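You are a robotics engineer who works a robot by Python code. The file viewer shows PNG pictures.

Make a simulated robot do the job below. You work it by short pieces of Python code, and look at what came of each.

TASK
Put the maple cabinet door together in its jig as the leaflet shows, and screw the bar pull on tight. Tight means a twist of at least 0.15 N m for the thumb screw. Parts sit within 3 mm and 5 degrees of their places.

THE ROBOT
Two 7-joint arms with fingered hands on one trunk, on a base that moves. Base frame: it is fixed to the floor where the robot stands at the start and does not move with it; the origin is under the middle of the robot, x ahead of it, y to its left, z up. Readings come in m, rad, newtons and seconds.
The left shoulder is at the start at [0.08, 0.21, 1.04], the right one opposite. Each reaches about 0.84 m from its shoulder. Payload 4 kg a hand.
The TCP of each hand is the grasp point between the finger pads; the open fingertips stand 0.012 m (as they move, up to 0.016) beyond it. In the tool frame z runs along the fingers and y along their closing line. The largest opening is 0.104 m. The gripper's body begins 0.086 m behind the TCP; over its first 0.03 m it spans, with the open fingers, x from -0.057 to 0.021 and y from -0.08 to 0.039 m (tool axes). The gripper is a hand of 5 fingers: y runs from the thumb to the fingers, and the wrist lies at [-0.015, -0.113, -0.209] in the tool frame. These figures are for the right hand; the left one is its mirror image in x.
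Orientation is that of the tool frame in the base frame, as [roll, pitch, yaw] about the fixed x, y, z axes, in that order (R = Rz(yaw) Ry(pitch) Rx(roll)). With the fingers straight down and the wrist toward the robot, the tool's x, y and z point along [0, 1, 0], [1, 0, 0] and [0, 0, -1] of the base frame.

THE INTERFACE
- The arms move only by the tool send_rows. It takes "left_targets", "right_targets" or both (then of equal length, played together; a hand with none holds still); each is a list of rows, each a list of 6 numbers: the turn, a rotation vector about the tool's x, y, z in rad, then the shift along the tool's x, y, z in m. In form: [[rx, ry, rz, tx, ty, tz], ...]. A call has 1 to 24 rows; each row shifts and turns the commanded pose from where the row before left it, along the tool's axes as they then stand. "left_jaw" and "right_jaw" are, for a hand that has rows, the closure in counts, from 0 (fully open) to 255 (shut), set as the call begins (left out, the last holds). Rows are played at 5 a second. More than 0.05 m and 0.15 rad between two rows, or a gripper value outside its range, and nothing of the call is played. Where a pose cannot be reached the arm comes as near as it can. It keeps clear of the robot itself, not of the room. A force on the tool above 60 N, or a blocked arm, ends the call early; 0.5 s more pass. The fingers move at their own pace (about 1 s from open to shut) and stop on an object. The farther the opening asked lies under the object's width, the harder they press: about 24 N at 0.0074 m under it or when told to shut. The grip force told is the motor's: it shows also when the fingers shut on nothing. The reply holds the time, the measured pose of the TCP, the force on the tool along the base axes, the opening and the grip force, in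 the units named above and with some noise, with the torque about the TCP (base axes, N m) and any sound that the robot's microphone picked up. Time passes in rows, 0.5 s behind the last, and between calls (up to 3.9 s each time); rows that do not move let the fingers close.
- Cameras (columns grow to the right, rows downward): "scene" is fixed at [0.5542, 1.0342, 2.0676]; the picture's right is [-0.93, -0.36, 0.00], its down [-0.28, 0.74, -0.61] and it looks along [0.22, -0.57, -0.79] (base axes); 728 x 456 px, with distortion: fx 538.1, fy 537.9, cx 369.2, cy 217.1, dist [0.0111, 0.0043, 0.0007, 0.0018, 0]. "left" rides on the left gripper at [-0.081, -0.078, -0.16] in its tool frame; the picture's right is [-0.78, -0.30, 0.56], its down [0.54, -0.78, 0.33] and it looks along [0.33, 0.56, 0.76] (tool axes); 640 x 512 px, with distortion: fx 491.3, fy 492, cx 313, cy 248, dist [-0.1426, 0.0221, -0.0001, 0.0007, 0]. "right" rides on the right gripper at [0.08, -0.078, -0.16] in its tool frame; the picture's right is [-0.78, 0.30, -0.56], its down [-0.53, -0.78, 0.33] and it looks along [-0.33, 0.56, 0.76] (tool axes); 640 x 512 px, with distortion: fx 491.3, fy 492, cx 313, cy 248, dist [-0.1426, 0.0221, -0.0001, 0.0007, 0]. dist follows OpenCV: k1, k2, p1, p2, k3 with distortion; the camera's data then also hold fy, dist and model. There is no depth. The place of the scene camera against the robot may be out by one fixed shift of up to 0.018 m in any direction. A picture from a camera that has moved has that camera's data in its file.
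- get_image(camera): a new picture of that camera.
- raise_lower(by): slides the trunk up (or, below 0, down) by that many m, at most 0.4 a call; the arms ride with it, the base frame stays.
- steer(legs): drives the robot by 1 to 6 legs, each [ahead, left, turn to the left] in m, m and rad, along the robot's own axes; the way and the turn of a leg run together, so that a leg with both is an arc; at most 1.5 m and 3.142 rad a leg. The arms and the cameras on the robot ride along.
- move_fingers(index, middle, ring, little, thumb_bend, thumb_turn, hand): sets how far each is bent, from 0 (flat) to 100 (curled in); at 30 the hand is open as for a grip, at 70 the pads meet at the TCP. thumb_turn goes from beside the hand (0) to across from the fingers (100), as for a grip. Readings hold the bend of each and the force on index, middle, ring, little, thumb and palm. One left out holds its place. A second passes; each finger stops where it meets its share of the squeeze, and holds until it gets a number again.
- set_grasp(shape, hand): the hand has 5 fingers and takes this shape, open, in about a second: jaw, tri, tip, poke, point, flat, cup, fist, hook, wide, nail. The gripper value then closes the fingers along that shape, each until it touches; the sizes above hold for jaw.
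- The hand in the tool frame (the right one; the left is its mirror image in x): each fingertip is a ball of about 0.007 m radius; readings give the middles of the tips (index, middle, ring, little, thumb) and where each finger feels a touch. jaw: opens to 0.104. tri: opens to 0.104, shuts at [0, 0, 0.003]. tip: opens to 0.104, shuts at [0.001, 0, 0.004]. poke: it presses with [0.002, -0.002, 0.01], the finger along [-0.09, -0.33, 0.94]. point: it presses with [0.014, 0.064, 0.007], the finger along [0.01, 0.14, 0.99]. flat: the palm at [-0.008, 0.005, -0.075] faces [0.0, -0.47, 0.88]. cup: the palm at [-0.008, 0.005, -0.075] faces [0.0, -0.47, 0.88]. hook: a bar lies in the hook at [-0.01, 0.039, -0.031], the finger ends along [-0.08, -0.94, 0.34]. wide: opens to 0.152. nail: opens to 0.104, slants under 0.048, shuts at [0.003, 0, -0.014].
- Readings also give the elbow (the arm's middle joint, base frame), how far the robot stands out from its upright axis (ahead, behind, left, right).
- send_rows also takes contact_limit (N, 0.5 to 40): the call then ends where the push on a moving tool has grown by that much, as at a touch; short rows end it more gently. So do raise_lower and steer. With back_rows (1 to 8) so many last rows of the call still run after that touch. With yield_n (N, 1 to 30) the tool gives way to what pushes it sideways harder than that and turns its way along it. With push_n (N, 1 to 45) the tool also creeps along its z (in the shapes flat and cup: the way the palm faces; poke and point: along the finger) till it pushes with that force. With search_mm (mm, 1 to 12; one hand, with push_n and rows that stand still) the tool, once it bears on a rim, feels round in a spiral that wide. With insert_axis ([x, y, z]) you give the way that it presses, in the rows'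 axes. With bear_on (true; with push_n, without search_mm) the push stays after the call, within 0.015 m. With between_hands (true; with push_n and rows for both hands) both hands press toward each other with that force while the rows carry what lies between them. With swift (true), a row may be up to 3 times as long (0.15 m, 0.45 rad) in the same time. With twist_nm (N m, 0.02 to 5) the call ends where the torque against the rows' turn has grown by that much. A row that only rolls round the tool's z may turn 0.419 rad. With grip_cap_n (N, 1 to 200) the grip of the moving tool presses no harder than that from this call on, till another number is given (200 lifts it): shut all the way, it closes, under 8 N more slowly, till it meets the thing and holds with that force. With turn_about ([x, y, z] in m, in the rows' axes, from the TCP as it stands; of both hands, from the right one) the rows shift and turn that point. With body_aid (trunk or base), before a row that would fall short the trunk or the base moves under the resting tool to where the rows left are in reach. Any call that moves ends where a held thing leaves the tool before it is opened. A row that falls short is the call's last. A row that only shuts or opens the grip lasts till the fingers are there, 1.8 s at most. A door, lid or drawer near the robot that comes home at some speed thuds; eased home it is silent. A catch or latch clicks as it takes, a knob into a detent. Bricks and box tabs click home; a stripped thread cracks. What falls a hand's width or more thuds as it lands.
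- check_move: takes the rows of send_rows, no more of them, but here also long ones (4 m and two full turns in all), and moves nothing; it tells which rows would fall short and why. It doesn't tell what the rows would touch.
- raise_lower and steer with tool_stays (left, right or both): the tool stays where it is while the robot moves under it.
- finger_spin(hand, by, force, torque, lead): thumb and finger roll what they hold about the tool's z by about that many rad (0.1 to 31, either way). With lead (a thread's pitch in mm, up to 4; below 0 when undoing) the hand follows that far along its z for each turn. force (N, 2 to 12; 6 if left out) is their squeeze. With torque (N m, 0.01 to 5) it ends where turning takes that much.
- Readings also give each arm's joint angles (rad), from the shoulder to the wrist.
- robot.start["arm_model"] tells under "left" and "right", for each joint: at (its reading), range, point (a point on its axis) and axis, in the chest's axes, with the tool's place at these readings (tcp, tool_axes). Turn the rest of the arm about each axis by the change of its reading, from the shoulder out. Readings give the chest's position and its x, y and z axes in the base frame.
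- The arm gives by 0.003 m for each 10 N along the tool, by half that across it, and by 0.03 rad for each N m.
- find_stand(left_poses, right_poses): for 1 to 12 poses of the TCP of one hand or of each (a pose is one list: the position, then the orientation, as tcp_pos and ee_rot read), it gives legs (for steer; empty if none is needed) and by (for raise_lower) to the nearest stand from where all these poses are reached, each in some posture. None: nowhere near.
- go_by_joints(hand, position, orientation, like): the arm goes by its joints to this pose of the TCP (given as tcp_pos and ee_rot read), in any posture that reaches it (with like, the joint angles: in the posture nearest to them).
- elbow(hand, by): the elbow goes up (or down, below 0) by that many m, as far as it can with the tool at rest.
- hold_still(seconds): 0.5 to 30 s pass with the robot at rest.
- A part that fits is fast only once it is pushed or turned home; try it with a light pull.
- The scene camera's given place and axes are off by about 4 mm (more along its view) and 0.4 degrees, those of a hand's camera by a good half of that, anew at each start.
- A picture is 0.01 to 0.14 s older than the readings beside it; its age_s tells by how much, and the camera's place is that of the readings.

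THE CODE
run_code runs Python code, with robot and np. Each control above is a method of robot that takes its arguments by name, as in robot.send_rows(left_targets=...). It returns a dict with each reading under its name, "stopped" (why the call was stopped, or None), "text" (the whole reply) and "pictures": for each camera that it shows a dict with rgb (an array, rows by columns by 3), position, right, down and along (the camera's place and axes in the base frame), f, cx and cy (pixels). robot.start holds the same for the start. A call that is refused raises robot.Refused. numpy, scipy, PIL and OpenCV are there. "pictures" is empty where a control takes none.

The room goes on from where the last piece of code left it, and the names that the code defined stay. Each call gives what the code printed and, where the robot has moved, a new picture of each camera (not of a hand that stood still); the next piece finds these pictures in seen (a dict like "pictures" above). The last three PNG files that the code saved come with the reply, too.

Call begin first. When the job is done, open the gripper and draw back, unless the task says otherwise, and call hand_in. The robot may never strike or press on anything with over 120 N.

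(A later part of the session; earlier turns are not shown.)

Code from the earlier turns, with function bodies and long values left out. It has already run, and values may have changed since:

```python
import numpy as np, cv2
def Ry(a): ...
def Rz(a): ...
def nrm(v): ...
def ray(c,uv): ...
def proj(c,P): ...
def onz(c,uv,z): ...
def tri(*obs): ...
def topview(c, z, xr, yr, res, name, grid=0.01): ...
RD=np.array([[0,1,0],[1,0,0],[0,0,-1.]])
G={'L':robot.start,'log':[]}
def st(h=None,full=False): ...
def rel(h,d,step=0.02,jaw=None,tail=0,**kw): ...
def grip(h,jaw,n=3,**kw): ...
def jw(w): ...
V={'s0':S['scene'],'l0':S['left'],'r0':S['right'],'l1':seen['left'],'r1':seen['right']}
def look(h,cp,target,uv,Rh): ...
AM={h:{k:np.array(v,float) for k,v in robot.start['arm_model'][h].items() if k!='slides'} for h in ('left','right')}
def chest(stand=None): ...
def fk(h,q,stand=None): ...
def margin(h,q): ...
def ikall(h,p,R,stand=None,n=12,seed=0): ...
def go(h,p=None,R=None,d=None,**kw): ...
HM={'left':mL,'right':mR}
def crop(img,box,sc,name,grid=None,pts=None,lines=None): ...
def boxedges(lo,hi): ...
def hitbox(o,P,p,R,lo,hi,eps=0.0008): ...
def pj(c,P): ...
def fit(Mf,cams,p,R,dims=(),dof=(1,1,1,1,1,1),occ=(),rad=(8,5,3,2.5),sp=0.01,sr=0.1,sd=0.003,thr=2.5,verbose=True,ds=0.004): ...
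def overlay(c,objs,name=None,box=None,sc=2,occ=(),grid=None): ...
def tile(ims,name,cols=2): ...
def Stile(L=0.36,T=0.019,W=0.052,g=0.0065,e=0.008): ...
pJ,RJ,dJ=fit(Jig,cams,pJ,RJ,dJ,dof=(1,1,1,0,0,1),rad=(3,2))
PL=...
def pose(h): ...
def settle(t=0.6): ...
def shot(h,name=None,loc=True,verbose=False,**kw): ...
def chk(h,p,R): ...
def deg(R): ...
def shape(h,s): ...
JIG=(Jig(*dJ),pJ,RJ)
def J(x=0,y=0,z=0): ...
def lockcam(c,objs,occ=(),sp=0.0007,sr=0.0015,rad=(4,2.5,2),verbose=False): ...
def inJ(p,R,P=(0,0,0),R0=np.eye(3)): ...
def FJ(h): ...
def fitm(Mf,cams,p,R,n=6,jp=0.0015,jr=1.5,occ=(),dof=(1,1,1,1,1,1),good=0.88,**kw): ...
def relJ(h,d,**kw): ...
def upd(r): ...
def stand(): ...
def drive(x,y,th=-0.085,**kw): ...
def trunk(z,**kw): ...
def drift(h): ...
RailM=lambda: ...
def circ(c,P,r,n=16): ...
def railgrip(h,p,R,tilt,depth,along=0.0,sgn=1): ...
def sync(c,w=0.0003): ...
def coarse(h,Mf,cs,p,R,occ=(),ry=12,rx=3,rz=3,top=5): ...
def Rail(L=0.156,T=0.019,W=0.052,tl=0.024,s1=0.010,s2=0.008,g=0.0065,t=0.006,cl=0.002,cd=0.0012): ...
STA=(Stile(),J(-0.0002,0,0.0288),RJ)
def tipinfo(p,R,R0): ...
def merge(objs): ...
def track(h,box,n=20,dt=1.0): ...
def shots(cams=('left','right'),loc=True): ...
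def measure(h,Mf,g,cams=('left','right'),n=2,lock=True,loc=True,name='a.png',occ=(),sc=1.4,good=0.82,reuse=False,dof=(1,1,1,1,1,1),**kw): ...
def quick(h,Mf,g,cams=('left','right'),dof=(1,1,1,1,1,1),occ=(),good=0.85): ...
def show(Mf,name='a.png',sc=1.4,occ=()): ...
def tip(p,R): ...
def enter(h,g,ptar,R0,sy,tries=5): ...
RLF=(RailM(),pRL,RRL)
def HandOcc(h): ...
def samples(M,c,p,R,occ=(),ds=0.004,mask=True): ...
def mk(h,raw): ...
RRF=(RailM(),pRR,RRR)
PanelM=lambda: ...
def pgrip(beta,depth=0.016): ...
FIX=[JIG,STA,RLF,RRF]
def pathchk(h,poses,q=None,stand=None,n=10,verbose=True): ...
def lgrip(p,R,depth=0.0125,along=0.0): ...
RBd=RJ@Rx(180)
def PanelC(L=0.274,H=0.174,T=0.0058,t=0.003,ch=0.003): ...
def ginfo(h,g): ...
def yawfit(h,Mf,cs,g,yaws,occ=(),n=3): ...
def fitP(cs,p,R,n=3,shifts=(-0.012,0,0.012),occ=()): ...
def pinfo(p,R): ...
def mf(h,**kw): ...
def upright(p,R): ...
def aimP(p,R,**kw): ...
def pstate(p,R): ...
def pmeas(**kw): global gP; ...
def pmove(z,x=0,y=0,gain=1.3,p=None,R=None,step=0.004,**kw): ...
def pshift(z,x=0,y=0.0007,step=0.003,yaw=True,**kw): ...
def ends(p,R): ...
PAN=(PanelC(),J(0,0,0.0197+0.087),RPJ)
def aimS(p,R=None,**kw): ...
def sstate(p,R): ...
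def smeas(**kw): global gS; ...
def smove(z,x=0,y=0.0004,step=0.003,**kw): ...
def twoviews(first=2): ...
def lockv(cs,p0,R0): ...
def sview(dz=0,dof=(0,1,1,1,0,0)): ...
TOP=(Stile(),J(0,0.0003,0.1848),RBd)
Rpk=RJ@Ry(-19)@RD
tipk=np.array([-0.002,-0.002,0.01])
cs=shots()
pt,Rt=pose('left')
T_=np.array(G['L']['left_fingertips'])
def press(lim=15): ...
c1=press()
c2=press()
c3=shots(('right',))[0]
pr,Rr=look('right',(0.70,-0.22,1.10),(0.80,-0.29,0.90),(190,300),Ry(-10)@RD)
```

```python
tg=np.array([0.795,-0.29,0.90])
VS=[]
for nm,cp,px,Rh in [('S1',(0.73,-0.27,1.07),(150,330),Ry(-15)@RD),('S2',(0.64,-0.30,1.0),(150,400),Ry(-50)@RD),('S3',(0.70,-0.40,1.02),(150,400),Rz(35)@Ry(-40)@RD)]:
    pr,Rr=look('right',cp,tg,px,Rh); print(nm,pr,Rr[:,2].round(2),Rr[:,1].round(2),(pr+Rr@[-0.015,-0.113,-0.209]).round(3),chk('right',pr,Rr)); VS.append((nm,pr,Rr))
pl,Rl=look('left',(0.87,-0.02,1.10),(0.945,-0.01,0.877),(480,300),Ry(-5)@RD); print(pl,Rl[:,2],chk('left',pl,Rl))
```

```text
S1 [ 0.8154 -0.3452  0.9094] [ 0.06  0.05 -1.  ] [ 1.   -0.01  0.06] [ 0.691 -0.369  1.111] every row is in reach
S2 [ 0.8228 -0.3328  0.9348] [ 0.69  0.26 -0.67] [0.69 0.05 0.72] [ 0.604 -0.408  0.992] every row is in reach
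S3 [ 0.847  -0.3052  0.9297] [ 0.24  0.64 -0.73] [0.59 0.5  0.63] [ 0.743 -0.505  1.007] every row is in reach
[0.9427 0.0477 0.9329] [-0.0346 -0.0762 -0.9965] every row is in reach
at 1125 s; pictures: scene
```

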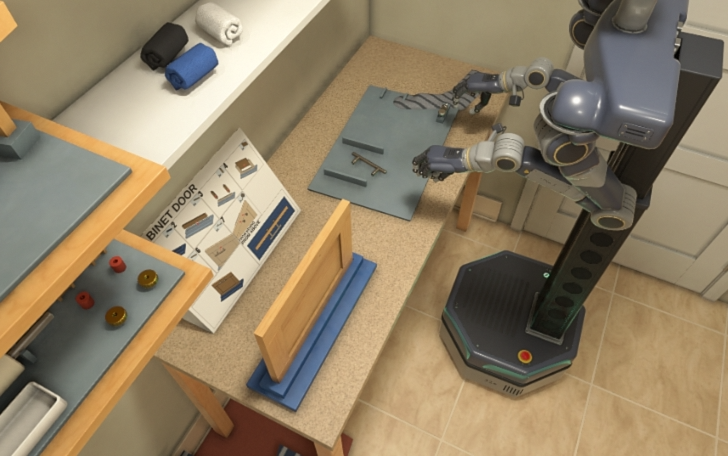

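```python
go('left',pl+[0,0,0.012],Rl); cP=shot('left','PU1')
ims=[]
for nm,cp,px,Rh in [('S1',(0.72,-0.27,1.12),(170,320),Ry(-15)@RD),('S2',(0.60,-0.30,1.03),(170,400),Ry(-50)@RD),('S3',(0.67,-0.40,1.06),(170,400),Rz(25)@Ry(-40)@RD)]:
    pr,Rr=look('right',cp,tg,px,Rh); low=(pr+Rr@[0,-0.026,0.003])[2]
    if low<0.95: pr=pr+[0,0,0.95-low]
    print(nm,pr,(pr+Rr@[-0.015,-0.113,-0.209]).round(3)); go('right',pr,Rr,step=0.02,rstep=0.08)
    c=shot('right',nm); u,v=proj(c,tg)[0]; ims.append(crop(c,(u-80,v-70,u+80,v+70),5,None,grid=20)); print(c['located'])
u,v=proj(cP,(0.945,-0.01,0.877))[0]; ims.append(crop(cP,(u-150,v-140,u+150,v+140),2.6,None,grid=20))
tile(ims,'a.png')
```

```text
S1 [ 0.7944 -0.3365  0.9526] [ 0.684 -0.371  1.161]
(np.float64(0.0012620469151556142), np.float64(0.0025481164042021626))
S2 [ 0.7813 -0.3286  0.9703] [ 0.566 -0.408  1.033]
(np.float64(0.0014075417465402268), np.float64(0.0023270810601269684))
S3 [ 0.8187 -0.3277  0.9668] [ 0.697 -0.51   1.06 ]
(np.float64(0.0006247601495633903), np.float64(0.0008987297591136032))
at 1137 s; pictures: scene, right, left, a.png
```

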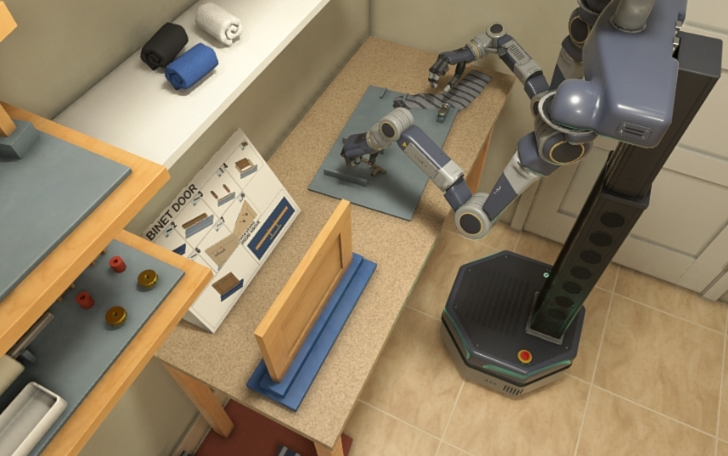

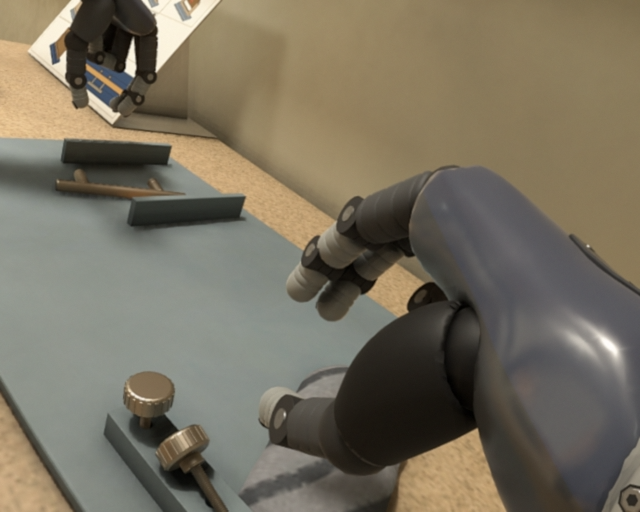

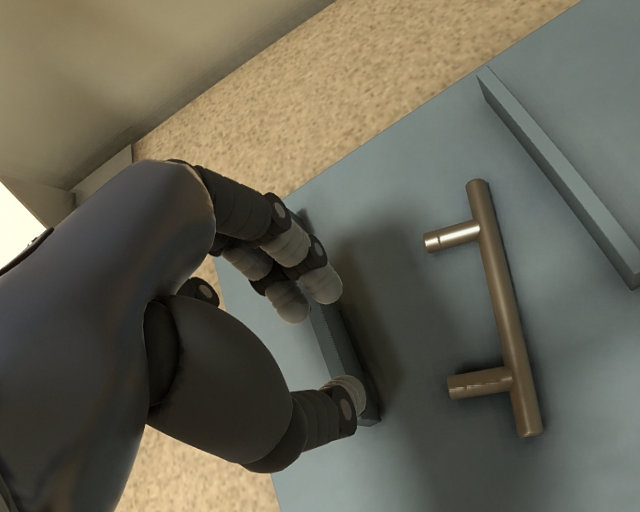

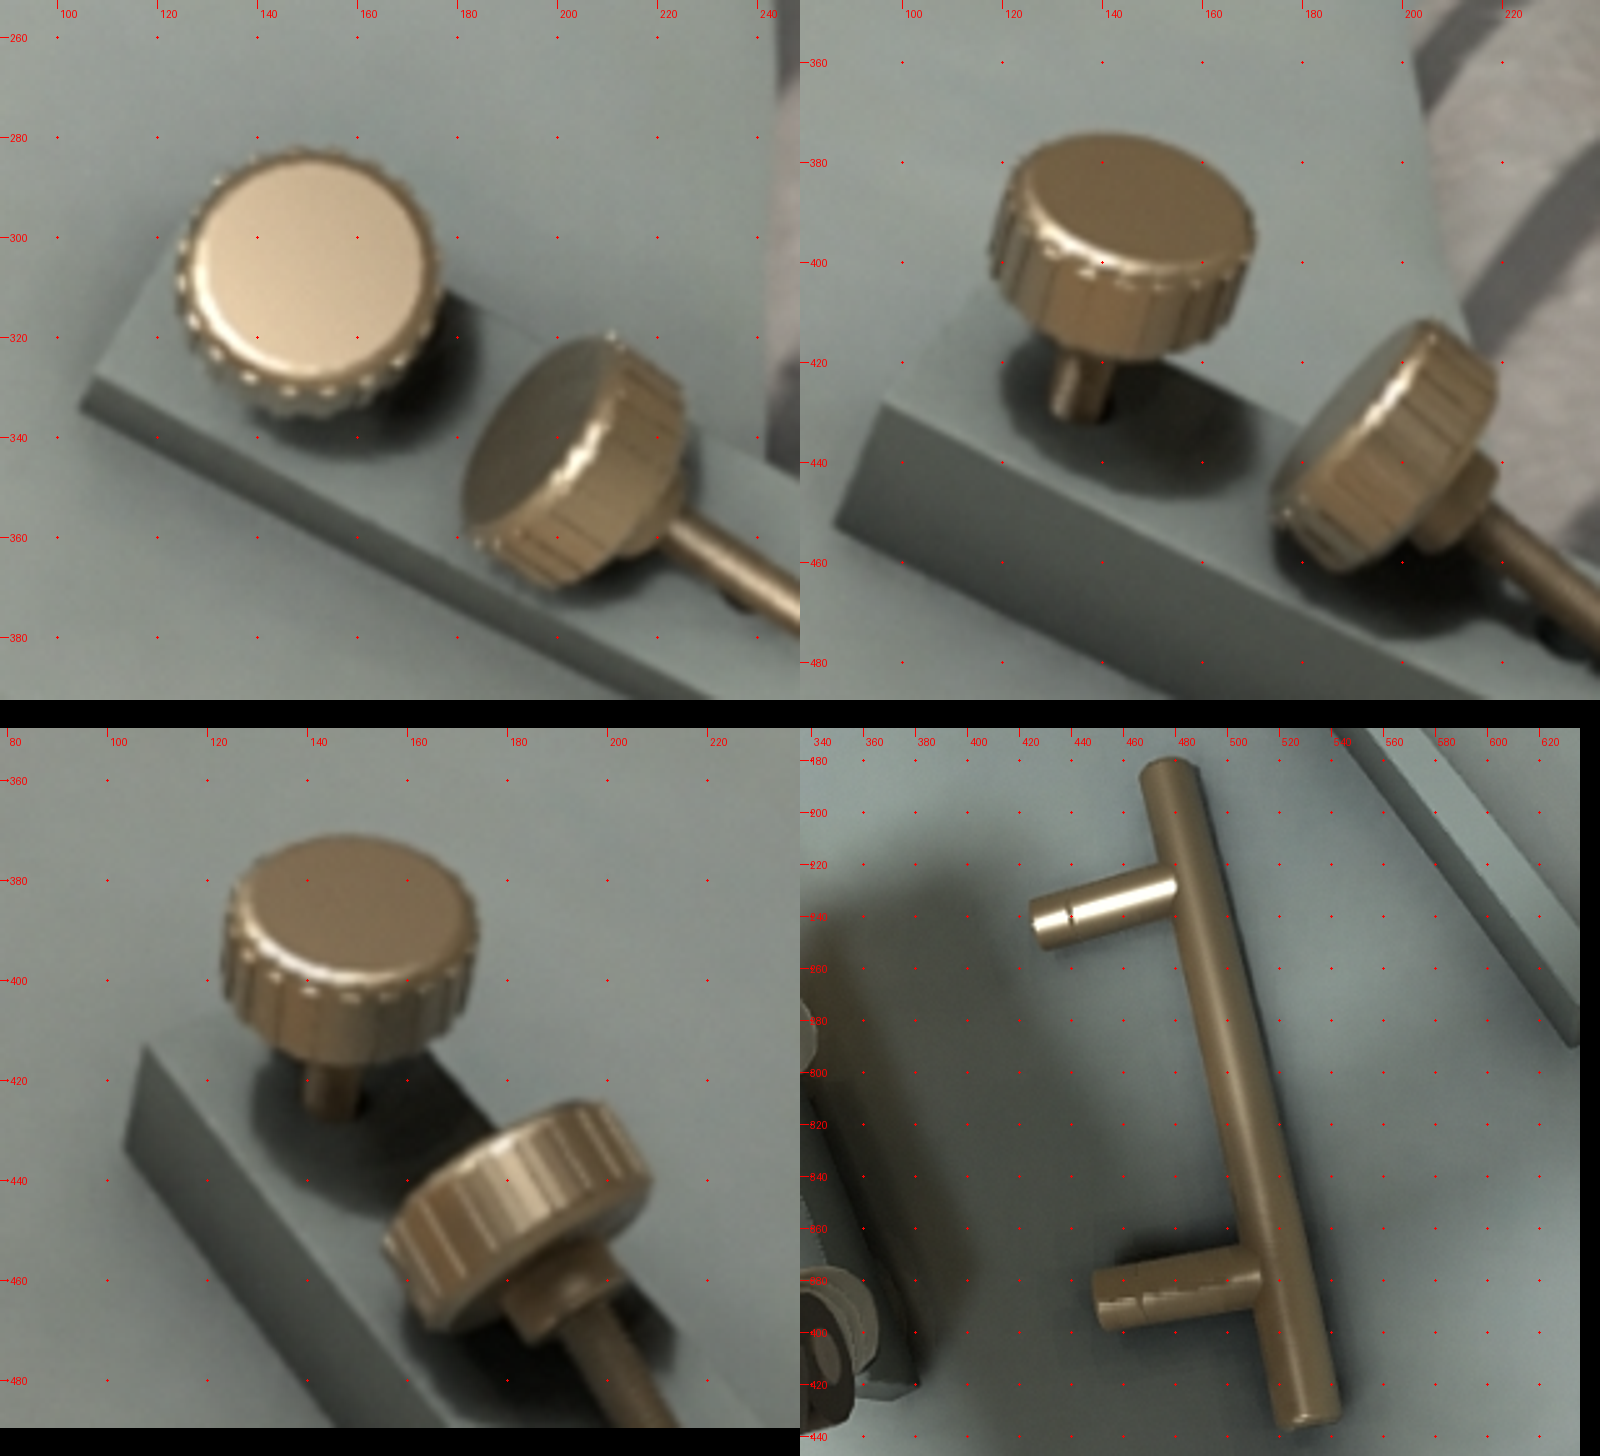

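```python
s='''
def hitcyl(o,P,p,R,a,b,r,eps=0.0004):
    O=(o-p)@R; D=(P-p)@R-O; a=np.array(a,float); ax=np.array(b,float)-a; L=np.linalg.norm(ax); ax/=L; r=r-eps
    o0=(O-a)@ax; d0=D@ax; Op=O-a-o0*ax; Dp=D-d0[:,None]*ax
    A=(Dp*Dp).sum(1)+1e-18; B=Dp@Op; C=Op@Op-r*r; disc=B*B-A*C; sq=np.sqrt(np.maximum(disc,0))
    d0=np.where(np.abs(d0)<1e-12,1e-12,d0); u0=(eps-o0)/d0; u1=(L-eps-o0)/d0
    tn=np.maximum((-B-sq)/A,np.minimum(u0,u1)); tf=np.minimum((-B+sq)/A,np.maximum(u0,u1))
    return (disc>0)&(tn<tf)&(tn<1)&(tf>0)
def samples(M,c,p,R,occ=(),ds=0.004,mask=True):
    ds=min(ds,M.get('ds',1)); Es=M['E']
    if '_c' not in M or M['_c'][0]!=ds:
        ei=[];ss=[]
        for i,(a,b,ns) in enumerate(Es):
            n=max(1 if 'C' in M else 2,int(np.linalg.norm(b-a)/ds)); ei+=[i]*n; ss+=list((np.arange(n)+.5)/n)
        ei=np.array(ei);ss=np.array(ss); A=np.array([e[0] for e in Es]);B=np.array([e[1] for e in Es])
        N0=np.array([e[2][0] for e in Es]);N1=np.array([e[2][-1] for e in Es]); sil=np.array([i in M.get('sil',()) for i in range(len(Es))])
        M['_c']=(ds,ei,ss,A[ei]+ss[:,None]*(B-A)[ei],N0[ei],N1[ei],sil[ei])
    _,ei,ss,Q,N0,N1,sil=M['_c']; P=p+Q@R.T; Vv=(c['position']-P)@R; Vv/=np.linalg.norm(Vv,axis=1)[:,None]
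    d0=(Vv*N0).sum(1);d1=(Vv*N1).sum(1); th=0.0 if 'C' in M else 0.02
    ok=np.where(sil,(d0>th)!=(d1>th),(d0>0.03)|(d1>0.03))
    for lo,hi in M.get('B',[]): ok&=~hitbox(c['position'],P,p,R,lo,hi)
    for a,b,r in M.get('C',[]): ok&=~hitcyl(c['position'],P,p,R,a,b,r)
    for (Mo,po,Ro) in occ:
        for lo,hi in Mo.get('B',[]): ok&=~hitbox(c['position'],P,po,Ro,lo,hi,eps=-0.0005 if Mo.get('grow') else 0.0008)
        for a,b,r in Mo.get('C',[]): ok&=~hitcyl(c['position'],P,po,Ro,a,b,r,eps=Mo.get('eps',-0.0003))
    uv=pj(c,P); H,W=c['rgb'].shape[:2]
    ok&=(uv[:,0]>4)&(uv[:,0]<W-5)&(uv[:,1]>4)&(uv[:,1]<H-5)
    m=c.get('mask',HM.get(c.get('h'))) if mask else None
    if m is not None: ok[ok]&=m[uv[ok,1].astype(int),uv[ok,0].astype(int)]==0
    return list(zip(ei[ok].tolist(),ss[ok].tolist()))
def cyls(specs,N=24,ds=0.0015):
    """specs: (a,b,r,capA,capB); cap: 0 none, 1 rim, 2 rim only as outline"""
    E=[];sil=set();C=[]
    for a,b,r,ca,cb in specs:
        a=np.array(a,float);b=np.array(b,float);ax=nrm(b-a);u=nrm(np.cross(ax,[0.31,0.53,0.79]));v=np.cross(ax,u);C.append((a,b,r))
        th=np.arange(N+1)*2*np.pi/N; dr=lambda t:np.cos(t)*u+np.sin(t)*v; rr=r*(1+1/np.cos(np.pi/N))/2
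        for i in range(N):
            sil.add(len(E)); E.append((a+rr*dr(th[i]),b+rr*dr(th[i]),[dr(th[i]-np.pi/N),dr(th[i]+np.pi/N)]))
            for P,sg,cap in((a,-1,ca),(b,1,cb)):
                if cap:
                    if cap==2: sil.add(len(E))
                    E.append((P+rr*dr(th[i]),P+rr*dr(th[i+1]),[sg*ax,dr(th[i]+np.pi/N)]))
    return {'E':E,'sil':sil,'C':C,'B':[],'ds':ds}
from functools import lru_cache
@lru_cache(200)
def Screw(D=0.022,T=0.008,d=0.010,t=0.004,L=0.025,ds_=0.004):
    # z from head to tip; origin in the middle of the head
    return cyls([((0,0,-T/2),(0,0,T/2),D/2,2,2),((0,0,T/2),(0,0,T/2+t),d/2,0,1),((0,0,T/2+t),(0,0,T/2+t+L),ds_/2,0,2)])
@lru_cache(200)
def Pull(L=0.126,D=0.011,S=0.076,H=0.030,d=0.010):
    # y along the bar, z along the posts; origin in the middle of the bar
    return cyls([((0,-L/2,0),(0,L/2,0),D/2,2,2),((0,-S/2,D/2),(0,-S/2,H),d/2,0,2),((0,S/2,D/2),(0,S/2,H),d/2,0,2)],ds=0.002)
def zframe(z,y=(0,1,0)):
    z=nrm(z); x=nrm(np.cross(y,z)); return np.array([x,np.cross(z,x),z]).T
'''
open('lib14.py','w').write(s); exec(s)
S1,S2,S3=V['S1'],V['S2'],V['S3']
h1,e=tri((S1,(150,307)),(S2,(145,388)),(S3,(148.5,386))); print(h1,e)
h2,e=tri((S1,(203,345)),(S2,(197,436)),(S3,(182,447))); print(h2,e)
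k2,e=tri((S1,(222,357)),(S2,(214,452)),(S3,(194,466))); print(k2,e)
a=onz(cP,(477.5,182),0.8765);b=onz(cP,(529.5,434),0.8765);c_=onz(cP,(427,243),0.8765);d_=onz(cP,(451,387),0.8765); print(a,b,c_,d_,np.linalg.norm(a-b),np.linalg.norm(c_-d_))
pU=(a+b)/2; RU=zframe((c_+d_)/2-pU,a-b); RU=np.array([np.cross(nrm(a-b),nrm(np.cross([0,0,1],a-b))),nrm(a-b),nrm(np.cross([0,0,1],a-b))]).T; print(RU,np.linalg.det(RU))
pU,RU,dm=fit(Pull,[cP,V['P1'],V['P2']],pU,RU,dims=(0.126,0.011,0.076,0.030,0.010),sd=0.002,rad=(4,3,2,2))
tile([overlay(cP,[(Pull(*dm),pU,RU)],box=(380,160,600,460),sc=3)],'a.png')
```

```text
[ 0.794  -0.2781  0.9115] [0.0003 0.0002 0.0004]
[ 0.793  -0.3083  0.9017] [0.0003 0.0001 0.0003]
[ 0.7923 -0.3186  0.8993] [0.0006 0.0008 0.0008]
[ 1.0077 -0.0408  0.8765] [0.8861 0.0008 0.8765] [ 0.9925 -0.0011  0.8765] [0.9203 0.0226 0.8765] 0.12851486245618968 0.07600183133125114
[[ 0.      0.9462  0.3234]
 [ 0.     -0.3234  0.9462]
 [ 1.      0.     -0.    ]] 0.9999999999999999
fit p [ 0.9461 -0.02    0.8766] dp [-0.8 -0.   0.1] drot(obj,deg) [ 0.61 -1.08 -0.23] dims [0.1269 0.0115 0.076  0.032  0.0111] res [(217, 0.3), (202, 0.51), (130, 0.47)]
at 1137 s; pictures: a.png
```

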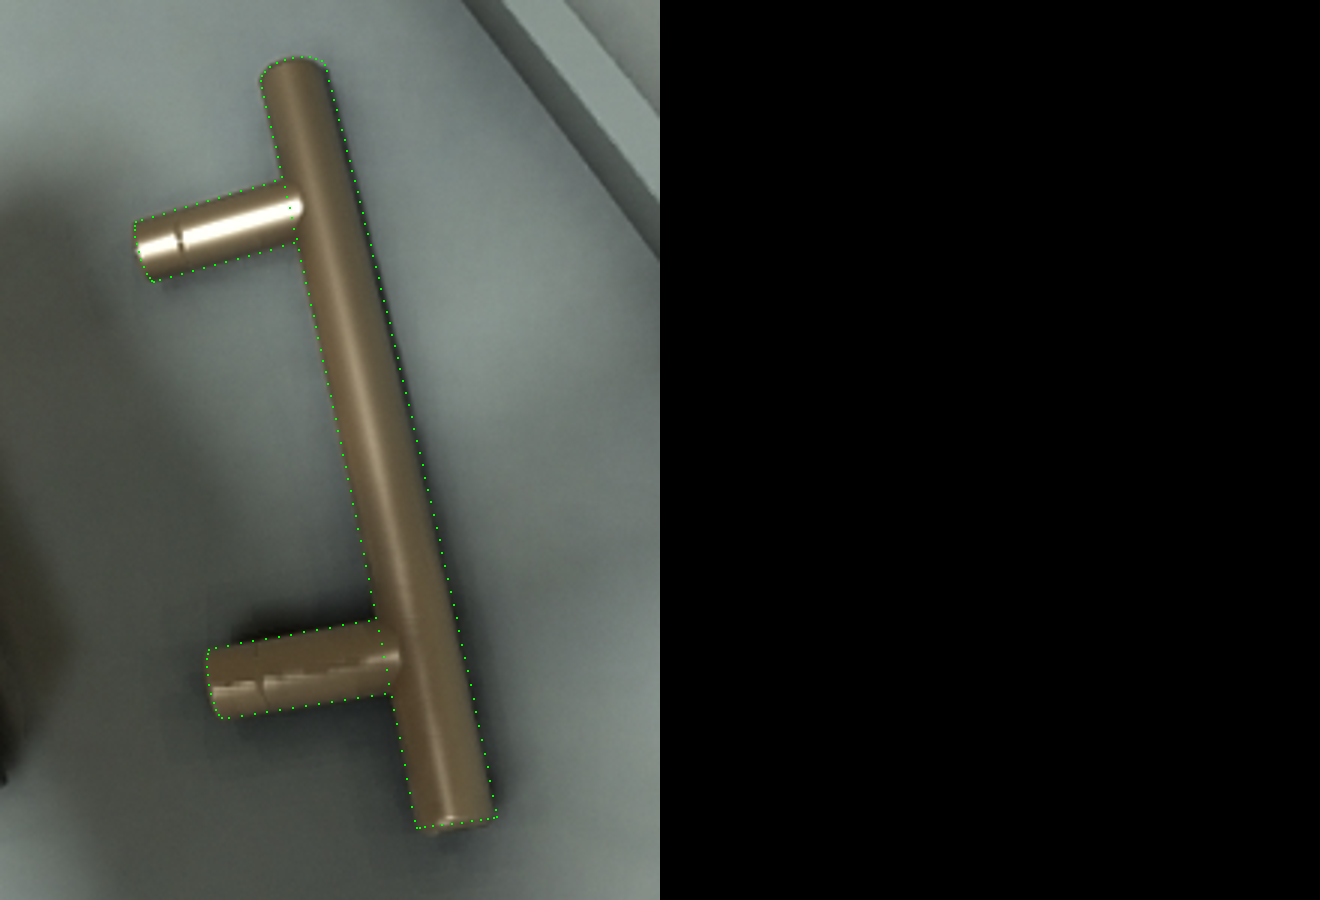

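```python
PullM=lambda: Pull(0.128,0.012,0.076,0.032,0.011)
cams=[S1,S2,S3]
ax=nrm([-0.02,-1,-0.27]); p2,R2s=h2+[0,-0.0005,0],zframe(ax,(1,0,0))
p2,R2s,dm2=fit(Screw,cams,p2,R2s,dims=(0.022,0.008,0.010,0.004,0.025,0.004),dof=(1,1,1,1,1,0),sd=0.002,sr=0.2,rad=(6,4,3,2,2)); print(R2s[:,2])
p1,R1s=h1-[0,0,0.004],zframe((0,0,-1),(1,0,0))
p1,R1s,dm1=fit(lambda D,T:Screw(D,T,L=0.008),cams,p1,R1s,dims=(0.022,0.008),dof=(1,1,1,1,1,0),sd=0.002,sr=0.05,rad=(6,4,3,2,2)); print(R1s[:,2])
ims=[]
for c in cams:
    u,v=proj(c,(0.793,-0.305,0.895))[0]; ims.append(overlay(c,[(Screw(*dm2),p2,R2s),(Screw(*dm1,L=0.008),p1,R1s)],box=(u-110,v-90,u+110,v+90),sc=4,grid=20))
tile(ims,'a.png')
```

```text
fit p [ 0.7934 -0.308   0.9011] dp [ 0.4  0.7 -0.6] drot(obj,deg) [-1.15  0.87 -0.  ] dims [0.022  0.0089 0.0095 0.0056 0.023  0.0042] res [(86, 0.54), (81, 0.42), (83, 0.53)]
[ 0.0008 -0.9613 -0.2753]
fit p [ 0.7947 -0.2789  0.9073] dp [ 0.7 -0.8 -0.2] drot(obj,deg) [-9.18 -1.72  0.  ] dims [0.0229 0.0055] res [(30, 0.66), (40, 0.25), (37, 0.26)]
[ 0.1595 -0.0299 -0.9867]
at 1137 s; pictures: a.png
```

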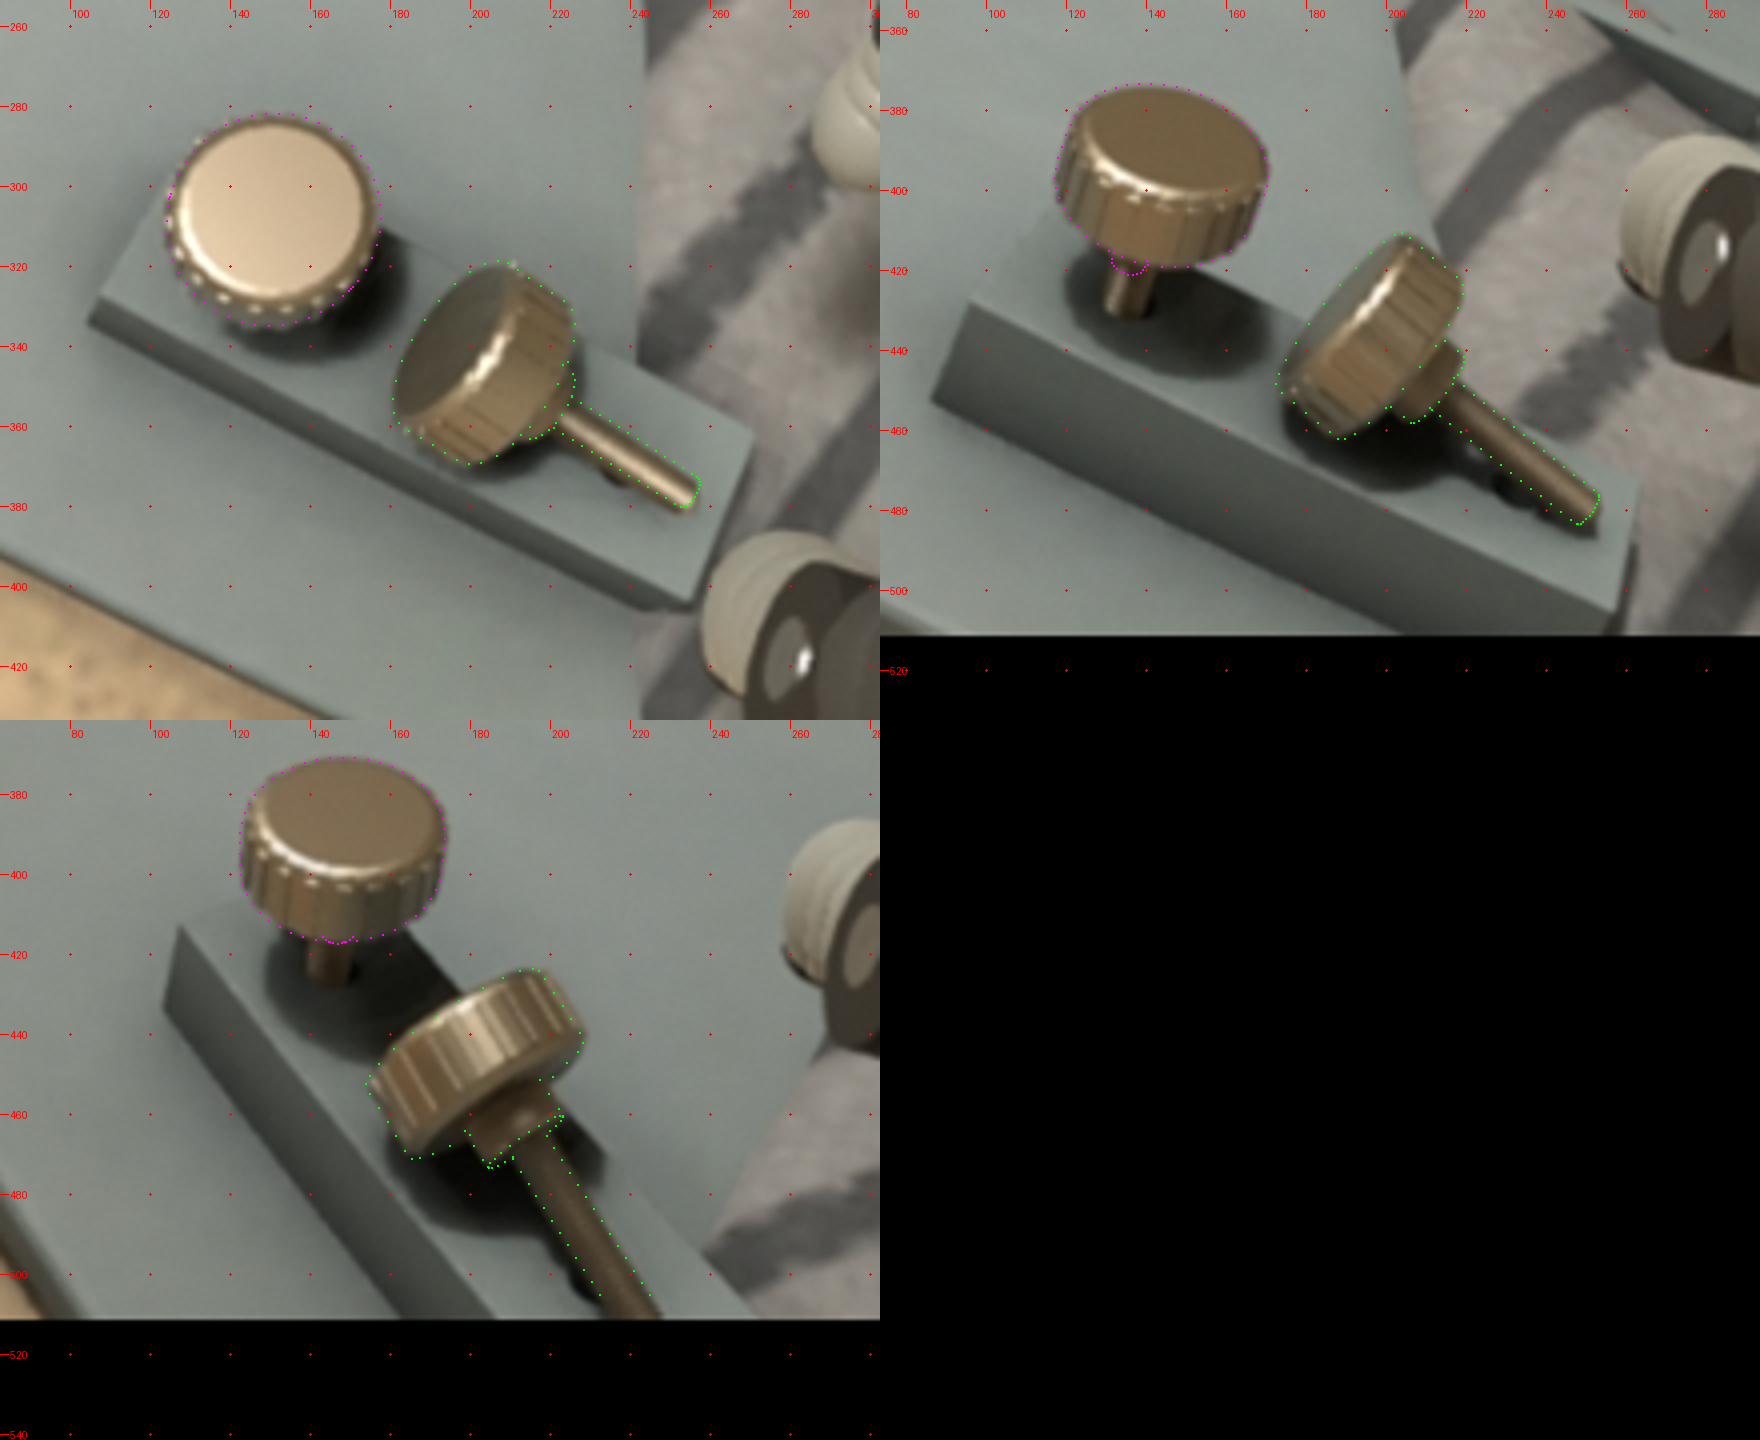

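```python
ScrewM=lambda: Screw(0.022,0.0088,0.0096,0.0056,0.0235,0.004)
A_=tri((S1,(107,328)),(S2,(96,428)),(S3,(107.5,413))); B_=tri((S1,(256,403)),(S2,(257,506))); C_=tri((S1,(271,361)),(S2,(263,474))); print(A_,B_,C_)
zb=(A_[0][2]+B_[0][2])/2
print('hole1',tri((S2,(135.5,429)),(S3,(145,425))),onz(S2,(135.5,429),zb),'hole2',onz(S2,(232.5,473),zb),onz(S1,(238,370),zb))
Block=lambda w=0.02,l=0.076,h=0.016:{'E':boxedges([-w/2,-l/2,-h],[w/2,l/2,0]),'B':[([-w/2,-l/2,-h],[w/2,l/2,0])],'ds':0.002}
pK=(A_[0]+C_[0])/2; RK=Rz(-1)
pK,RK,dK=fit(Block,cams,pK,RK,dims=(0.02,0.076,0.016),dof=(1,1,1,0,0,1),occ=[(ScrewM(),p2,R2s),(ScrewM(),p1,zframe((0,0,-1),(1,0,0)))],sd=0.003)
p1,R1s,_=fit(ScrewM,cams,(0.794,-0.2785,0.907),zframe((0,0,-1),(1,0,0)),dof=(1,1,1,1,1,0),sr=0.02,occ=[(Block(*dK),pK,RK),(ScrewM(),p2,R2s)],rad=(4,3,2)); print(R1s[:,2])
p2,R2s,_=fit(ScrewM,cams,p2,R2s,dof=(1,1,1,1,1,0),rad=(3,2)); print(R2s[:,2])
topview(S1,zb,(0.77,0.82),(-0.36,-0.25),0.0001,'a.png',grid=0.005)
```

```text
(array([ 0.7835, -0.2666,  0.8883]), array([0.0006, 0.0002, 0.0005])) (array([ 0.7825, -0.3464,  0.8888]), array([0.0001, 0.0001])) (array([ 0.8058, -0.3463,  0.8887]), array([0.0001, 0.0001]))
hole1 (array([ 0.7952, -0.2816,  0.8885]), array([0.0001, 0.0001])) [ 0.7952 -0.2816  0.8886] hole2 [ 0.7969 -0.3315  0.8886] [ 0.7937 -0.3316  0.8886]
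fit p [ 0.7945 -0.3065  0.8892] dp [-0.1 -0.1  0.7] drot(obj,deg) [ 0.    0.   -0.05] dims [0.024  0.0795 0.0153] res [(120, 0.23), (110, 0.38), (83, 0.59)]
fit p [ 0.7945 -0.2791  0.9075] dp [ 0.5 -0.6  0.5] drot(obj,deg) [ 0.26 -6.21  0.  ] dims [] res [(33, 0.67), (51, 0.49), (43, 0.46)]
[-0.0046 -0.1082 -0.9941]
fit p [ 0.7934 -0.308   0.9011] dp [ 0.  0. -0.] drot(obj,deg) [-0.35  0.29 -0.  ] dims [] res [(86, 0.47), (83, 0.47), (83, 0.68)]
[ 0.0069 -0.9599 -0.2802]
at 1137 s; pictures: a.png
```

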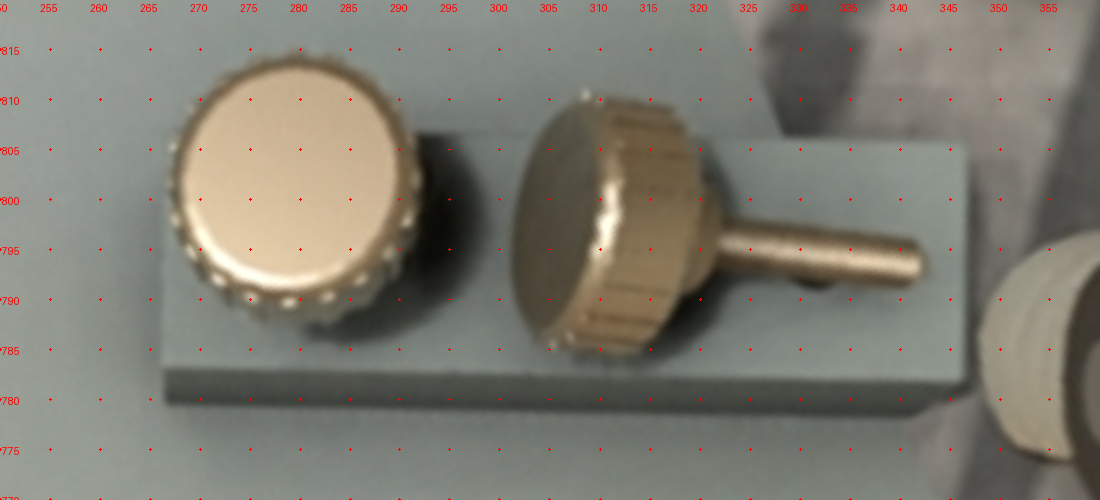

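```python
print(PL['leaf']); print({k:G['L'][k] for k in G['L'] if 'stands' in k})
print('bracket top',tri((c3,(418,42)),(V['L4'],(568,122))))
print('shelf corner',[onz(V['L4'],(470,57),z) for z in(1.42,)], onz(V['L4'],(464,70),1.40))
o,d=ray(c3,(362,190)); print([ (o+d*(x-o[0])/d[0]).round(3) for x in(1.25,1.28,1.31)])
print(AM['right']['point'],AM['right']['axis'],AM['right']['at'])
tile([crop(c3,(0,0,640,512),1.4,None,grid=40),crop(V['L4'],(0,0,640,512),1.4,None,grid=40)],'a.png')
```

```text
(array([1.1015, 0.6208, 0.86  ]), array([-0.0923, -0.9957,  0.0042]), array([ 0.5011, -0.0428,  0.8643]), (-0.01, 0.42), (-0.01, 0.32), 0.0007)
{'stands out': [0.625, 0.27, 0.325, 0.486]}
bracket top (array([1.0622, 0.4663, 1.3792]), array([0.0008, 0.0008]))
shelf corner [array([1.0694, 0.5999, 1.42  ])] [1.0652 0.5949 1.4   ]
[array([1.25 , 0.447, 1.21 ]), array([1.28 , 0.452, 1.211]), array([1.31 , 0.457, 1.211])]
[[ 0.0766 -0.2109  0.0702]
 [ 0.0768 -0.2108  0.0002]
 [ 0.1558 -0.173   0.0209]
 [ 0.3392 -0.0738  0.0527]
 [ 0.3629 -0.1173  0.1373]
 [ 0.4463 -0.1838  0.3112]
 [ 0.4887 -0.1838  0.2555]] [[ 0.0031  0.0008 -1.    ]
 [ 0.4313 -0.9022  0.0006]
 [ 0.8779  0.4198  0.2305]
 [ 0.4768 -0.7202 -0.504 ]
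 [ 0.4089 -0.3258  0.8524]
 [-0.287  -0.9326 -0.2188]
 [ 0.606   0.0002 -0.7955]] [-0.4459  1.8003  0.5451  1.1388 -0.8695 -2.0157 -0.3686]
at 1137 s; pictures: a.png
```

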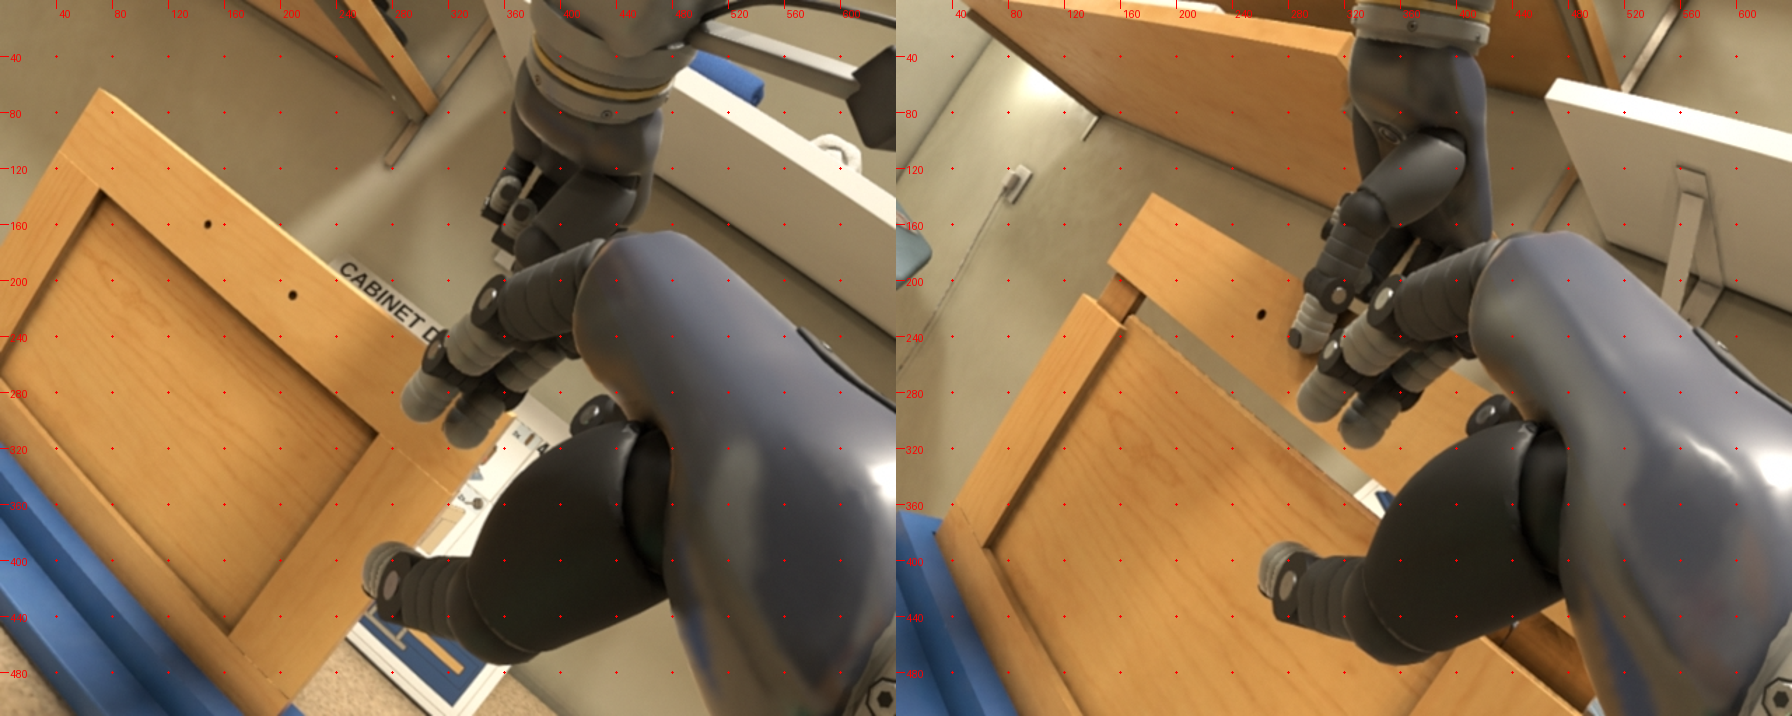

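```python
s='''
def boxd(P,lo,hi): d=np.maximum(np.maximum(np.array(lo)-P,P-np.array(hi)),0); return np.linalg.norm(d,axis=1)
def segd(P,a,b): a=np.array(a,float);ab=np.array(b,float)-a;t=np.clip((P-a)@ab/(ab@ab),0,1); return np.linalg.norm(P-a-t[:,None]*ab,axis=1)
def obst(P):
    Q=(P-pJ)@RJ; o,ax,ay,_,_,_=PL['leaf']; Lq=np.c_[(P-o)@ax,(P-o)@ay,(P-o)@np.cross(ax,ay)]
    return {'door':boxd(Q,(-0.0095,-0.18,-0.02),(0.0095,0.18,0.237)),'jig':boxd(Q,(-0.065,-0.21,-0.05),(0.065,0.21,0)),
     'leaf':boxd(Lq,(-0.01,-0.01,-0.004),(0.425,0.305,0.004)),'shelf':boxd(Q,(0.168,-1.3,0.485),(0.42,0.10,0.62)),
     'bracket':segd(P,(1.08,0.466,1.385),(1.28,0.45,1.21))-0.012,'table':boxd(Q,(-0.168,-1.15,-0.13),(0.42,0.27,-0.034)),'wall':0.38-Q[:,0],
     'wood':boxd(P,(0.95,0.685,1.28),(1.4,1.6,1.9)),'rwall':P[:,1]+0.60}
HS=np.array([(-0.015,0.022,-0.05,0.036),(-0.038,0.015,-0.05,0.022),(0,-0.022,-0.05,0.025),(-0.015,-0.005,-0.088,0.04),(-0.015,-0.04,-0.115,0.04),(-0.015,-0.062,-0.14,0.044),(-0.015,-0.09,-0.178,0.048),(-0.015,-0.113,-0.209,0.06),(0.087,-0.089,-0.175,0.03),(0.045,-0.085,-0.172,0.025)])
def spheres(h,q,S=None):
    p,R,pts=fk(h,q,S); H=HS.copy(); H[:,0]*=1 if h=='right' else -1
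    up=np.linspace(pts[1],pts[3],6); fo=np.linspace(pts[3],pts[5],7)
    return np.vstack([up,fo,p+H[:,:3]@R.T]),np.r_[[0.085,0.07,0.065,0.06,0.06,0.062],[0.062,0.06,0.055,0.055,0.055,0.055,0.06],H[:,3]]
def clear(h,q,S=None,skip=()):
    P,r=spheres(h,q,S); o=obst(P); b=min((float((v-r).min()),k,int((v-r).argmin())) for k,v in o.items() if k not in skip); return round(b[0],3),b[1],b[2]
def armgap(ql,qr,S=None):
    A,ra=spheres('left',ql,S);B,rb=spheres('right',qr,S); return float((np.linalg.norm(A[:,None]-B[None],axis=2)-ra[:,None]-rb[None]).min())
def Rscr(rho):
    z=np.array([-1.,0,0]); y=np.array([0,np.cos(np.radians(rho)),-np.sin(np.radians(rho))]); return RJ@np.array([np.cross(y,z),y,z]).T
ZH=0.211
'''
open('lib15.py','w').write(s); exec(s)
import time; t0=time.time(); res=[]
for th in (0,30,55,80):
  for bx in (0.45,0.52):
    for by in (-0.05,0.1,0.25):
      for zc in (1.25,1.42):
        S_=(bx,by,np.radians(th),zc); sh=chest(S_)[0]+chest(S_)[1]@[0.077,-0.211,0]
        for rho in (10,40):
            p=J(0.0235,0.038,ZH); R=Rscr(rho); w=p+R@[-0.015,-0.113,-0.209]
            if np.linalg.norm(w-sh)>0.59: continue
            best=None
            for q in ikall('right',p,R,S_,n=4):
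                m=margin('right',q); cl=clear('right',q,S_,('door',)); best=max(best or (-9,),(min(m/10,cl[0]),m,cl,q.round(2)),key=lambda t:t[0])
            if best: res.append((best[0],th,bx,by,zc,rho,round(np.linalg.norm(w-sh),2))+best[1:])
res.sort(key=lambda t:-t[0]); print(time.time()-t0)
for r in res[:25]: print(r[1:7],'m %.2f'%r[7],r[8],r[9])
```

```text
6.160301446914673
(55, 0.52, 0.1, 1.25, 10, np.float64(0.54)) m 0.47 (0.045, 'leaf', 12) [ 0.28  0.97 -0.3   0.75  1.71 -1.54  0.27]
(80, 0.52, 0.1, 1.25, 40, np.float64(0.48)) m 0.44 (0.066, 'bracket', 12) [ 1.18  1.02 -0.91  1.17 -1.21  1.57 -2.25]
(80, 0.52, 0.1, 1.25, 10, np.float64(0.48)) m 0.41 (0.045, 'leaf', 12) [ 1.02  0.76 -0.48  1.17  1.8  -1.6   0.42]
(55, 0.52, 0.25, 1.25, 40, np.float64(0.45)) m 0.40 (0.066, 'bracket', 12) [ 0.93  0.98 -0.99  1.31  1.98 -1.61  0.91]
(55, 0.52, 0.25, 1.25, 10, np.float64(0.45)) m 0.40 (0.045, 'leaf', 12) [ 0.84  0.73 -0.7   1.3   1.93 -1.61  0.44]
(55, 0.52, 0.1, 1.25, 40, np.float64(0.55)) m 0.39 (0.066, 'bracket', 12) [ 0.34  1.12 -0.55  0.72  1.68 -1.61  0.77]
(30, 0.52, 0.25, 1.25, 10, np.float64(0.54)) m 0.38 (0.045, 'leaf', 12) [ 0.07  0.96 -0.48  0.81  1.86 -1.62  0.27]
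(80, 0.52, -0.05, 1.25, 10, np.float64(0.58)) m 0.38 (0.045, 'leaf', 12) [ 0.54  1.14 -0.02  0.42  1.48 -1.54  0.13]
(55, 0.52, 0.25, 1.42, 40, np.float64(0.51)) m 0.37 (0.066, 'bracket', 12) [ 0.82  0.69 -0.88  1.    1.68 -1.64  0.49]
(80, 0.52, 0.1, 1.42, 40, np.float64(0.53)) m 0.37 (0.066, 'bracket', 12) [ 0.97  0.72 -0.57  0.84  1.53 -1.64  0.47]
(80, 0.52, 0.1, 1.42, 10, np.float64(0.55)) m 0.36 (0.045, 'leaf', 12) [ 0.89  0.66 -0.34  0.7   1.66 -1.65 -0.1 ]
(55, 0.52, 0.25, 1.42, 10, np.float64(0.53)) m 0.34 (0.045, 'leaf', 12) [ 0.73  0.59 -0.64  0.87  1.78 -1.67 -0.07]
(30, 0.52, 0.25, 1.25, 40, np.float64(0.54)) m 0.33 (0.066, 'bracket', 12) [ 0.13  1.13 -0.75  0.8   1.86 -1.67  0.74]
(80, 0.45, 0.1, 1.25, 40, np.float64(0.53)) m 0.33 (0.066, 'bracket', 12) [ 1.13  1.17 -0.92  0.82 -1.13  1.68 -2.44]
(80, 0.52, -0.05, 1.25, 40, np.float64(0.58)) m 0.32 (0.066, 'bracket', 12) [ 0.6   1.28 -0.45  0.36 -1.54  1.58 -2.52]
(80, 0.45, 0.1, 1.25, 10, np.float64(0.53)) m 0.31 (0.045, 'leaf', 12) [ 1.02  0.95 -0.47  0.82  1.86 -1.7   0.27]
(30, 0.52, 0.25, 1.42, 40, np.float64(0.58)) m 0.30 (0.066, 'bracket', 12) [-0.07  0.99 -0.42  0.34  1.49 -1.66  0.25]
(55, 0.45, 0.25, 1.25, 10, np.float64(0.51)) m 0.30 (0.045, 'leaf', 12) [ 0.79  0.91 -0.67  0.97  2.01 -1.71  0.29]
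(55, 0.45, 0.25, 1.25, 40, np.float64(0.51)) m 0.29 (0.066, 'bracket', 12) [ 0.86  1.12 -0.96  0.98  2.04 -1.72  0.73]
(80, 0.45, 0.1, 1.42, 40, np.float64(0.58)) m 0.26 (0.066, 'bracket', 12) [ 0.87  0.97 -0.33  0.37  1.38 -1.74  0.24]
(55, 0.45, 0.25, 1.42, 40, np.float64(0.56)) m 0.26 (0.066, 'bracket', 12) [ 0.68  0.88 -0.73  0.61  1.67 -1.74  0.3 ]
(80, 0.52, 0.25, 1.25, 40, np.float64(0.4)) m 0.22 (0.066, 'bracket', 12) [ 1.65  0.86 -0.99  1.54 -1.16  1.79 -2.19]
(80, 0.45, 0.25, 1.25, 40, np.float64(0.47)) m 0.21 (0.066, 'bracket', 12) [ 1.62  1.07 -1.08  1.22 -1.01  1.8  -2.4 ]
(80, 0.52, 0.25, 1.42, 40, np.float64(0.47)) m 0.21 (0.066, 'bracket', 12) [ 1.65  0.58 -1.04  1.24 -1.49  1.8  -2.66]
(55, 0.45, 0.25, 1.42, 10, np.float64(0.58)) m 0.21 (0.044, 'leaf', 12) [ 0.59  0.84 -0.44  0.41  1.71 -1.8  -0.25]
at 1137 s; pictures: none, as the robot has not moved
```

```python
pU,RU,_=fit(PullM,[cP,V['P1'],V['P2']],pU,RU,rad=(3,2,2)); 
dU=nrm(RU[:,2]*[1,1,0]); RU=np.array([[0,0,1.],np.cross(dU,[0,0,1.]),dU]).T; print(pU,RU,np.linalg.det(RU))
Rpk_=zframe((0,0,-1),dU); print(deg(Rpk_@RD.T))
pl,Rl=look('left',(0.68,0.16,1.06),(0.90,-0.01,0.877),(480,300),Rz(-20)@Ry(-30)@RD); print(pl)
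go('left',d=(-0.03,0.02,0.05)); go('left',pl,Rl)
go('right',(0.85,-0.22,1.0),Rz(45)@Ry(-15)@RD); shape('right','tri'); grip('right',jw(0.026),5)
go('right',pU+[0,0,0.06],Rpk_); st('right',True)
cs=shots(); p,R=fitm(PullM,cs,pU,RU,n=2,dof=(1,1,1,1,0,0))
tile([overlay(c,[(PullM(),p,R)],sc=1.4) for c in cs],'a.png')
```

```text
fit p [ 0.946  -0.02    0.8766] dp [-0.1 -0.   0.1] drot(obj,deg) [-0.17  0.07 -0.08] dims [] res [(211, 0.27), (192, 0.72), (129, 0.49)]
[ 0.946  -0.02    0.8766] [[ 0.      0.9487  0.316 ]
 [ 0.     -0.316   0.9487]
 [ 1.      0.     -0.    ]] 1.0
[ 0.    0.   71.58]
[0.8419 0.1129 0.9631]
right p [ 0.9461 -0.0182  0.9372] z [ 0.  0. -1.] y [0.316 0.949 0.   ] F [0.7, -0.9, 0.0] T [-0.01, 0.03, -0.04] open 0.024 g 0.0 ff [0.0, 0.1, 0.0, 0.0, 0.1, 0.0]
   q [-0.14, 0.869, -0.483, 0.892, 0.833, -1.234, -0.838] elbow [0.6598, -0.2708, 1.0919] bend [60.0, 60.0, 95.0, 96.0, 61.0, 100.0] 
   tips [[0.0087, 0.0205, 0.004], [-0.0088, 0.0196, 0.004], [-0.0246, -0.0068, -0.0547], [-0.0355, -0.0075, -0.0619], [0.0003, -0.021, 0.003]] 
base [0.3731, -0.0665, -0.04] chest [0.3749, -0.0661, 1.2994] t 1149.5
fitm p [ 0.9465 -0.0198  0.8758] dp [ 0.6  0.3 -0.9] dR(base) [0.   0.   0.07] scores [0.923, 0.884, 0.848, 0.924, 0.923] 0.921
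at 1149 s; pictures: scene, right, left, a.png
```

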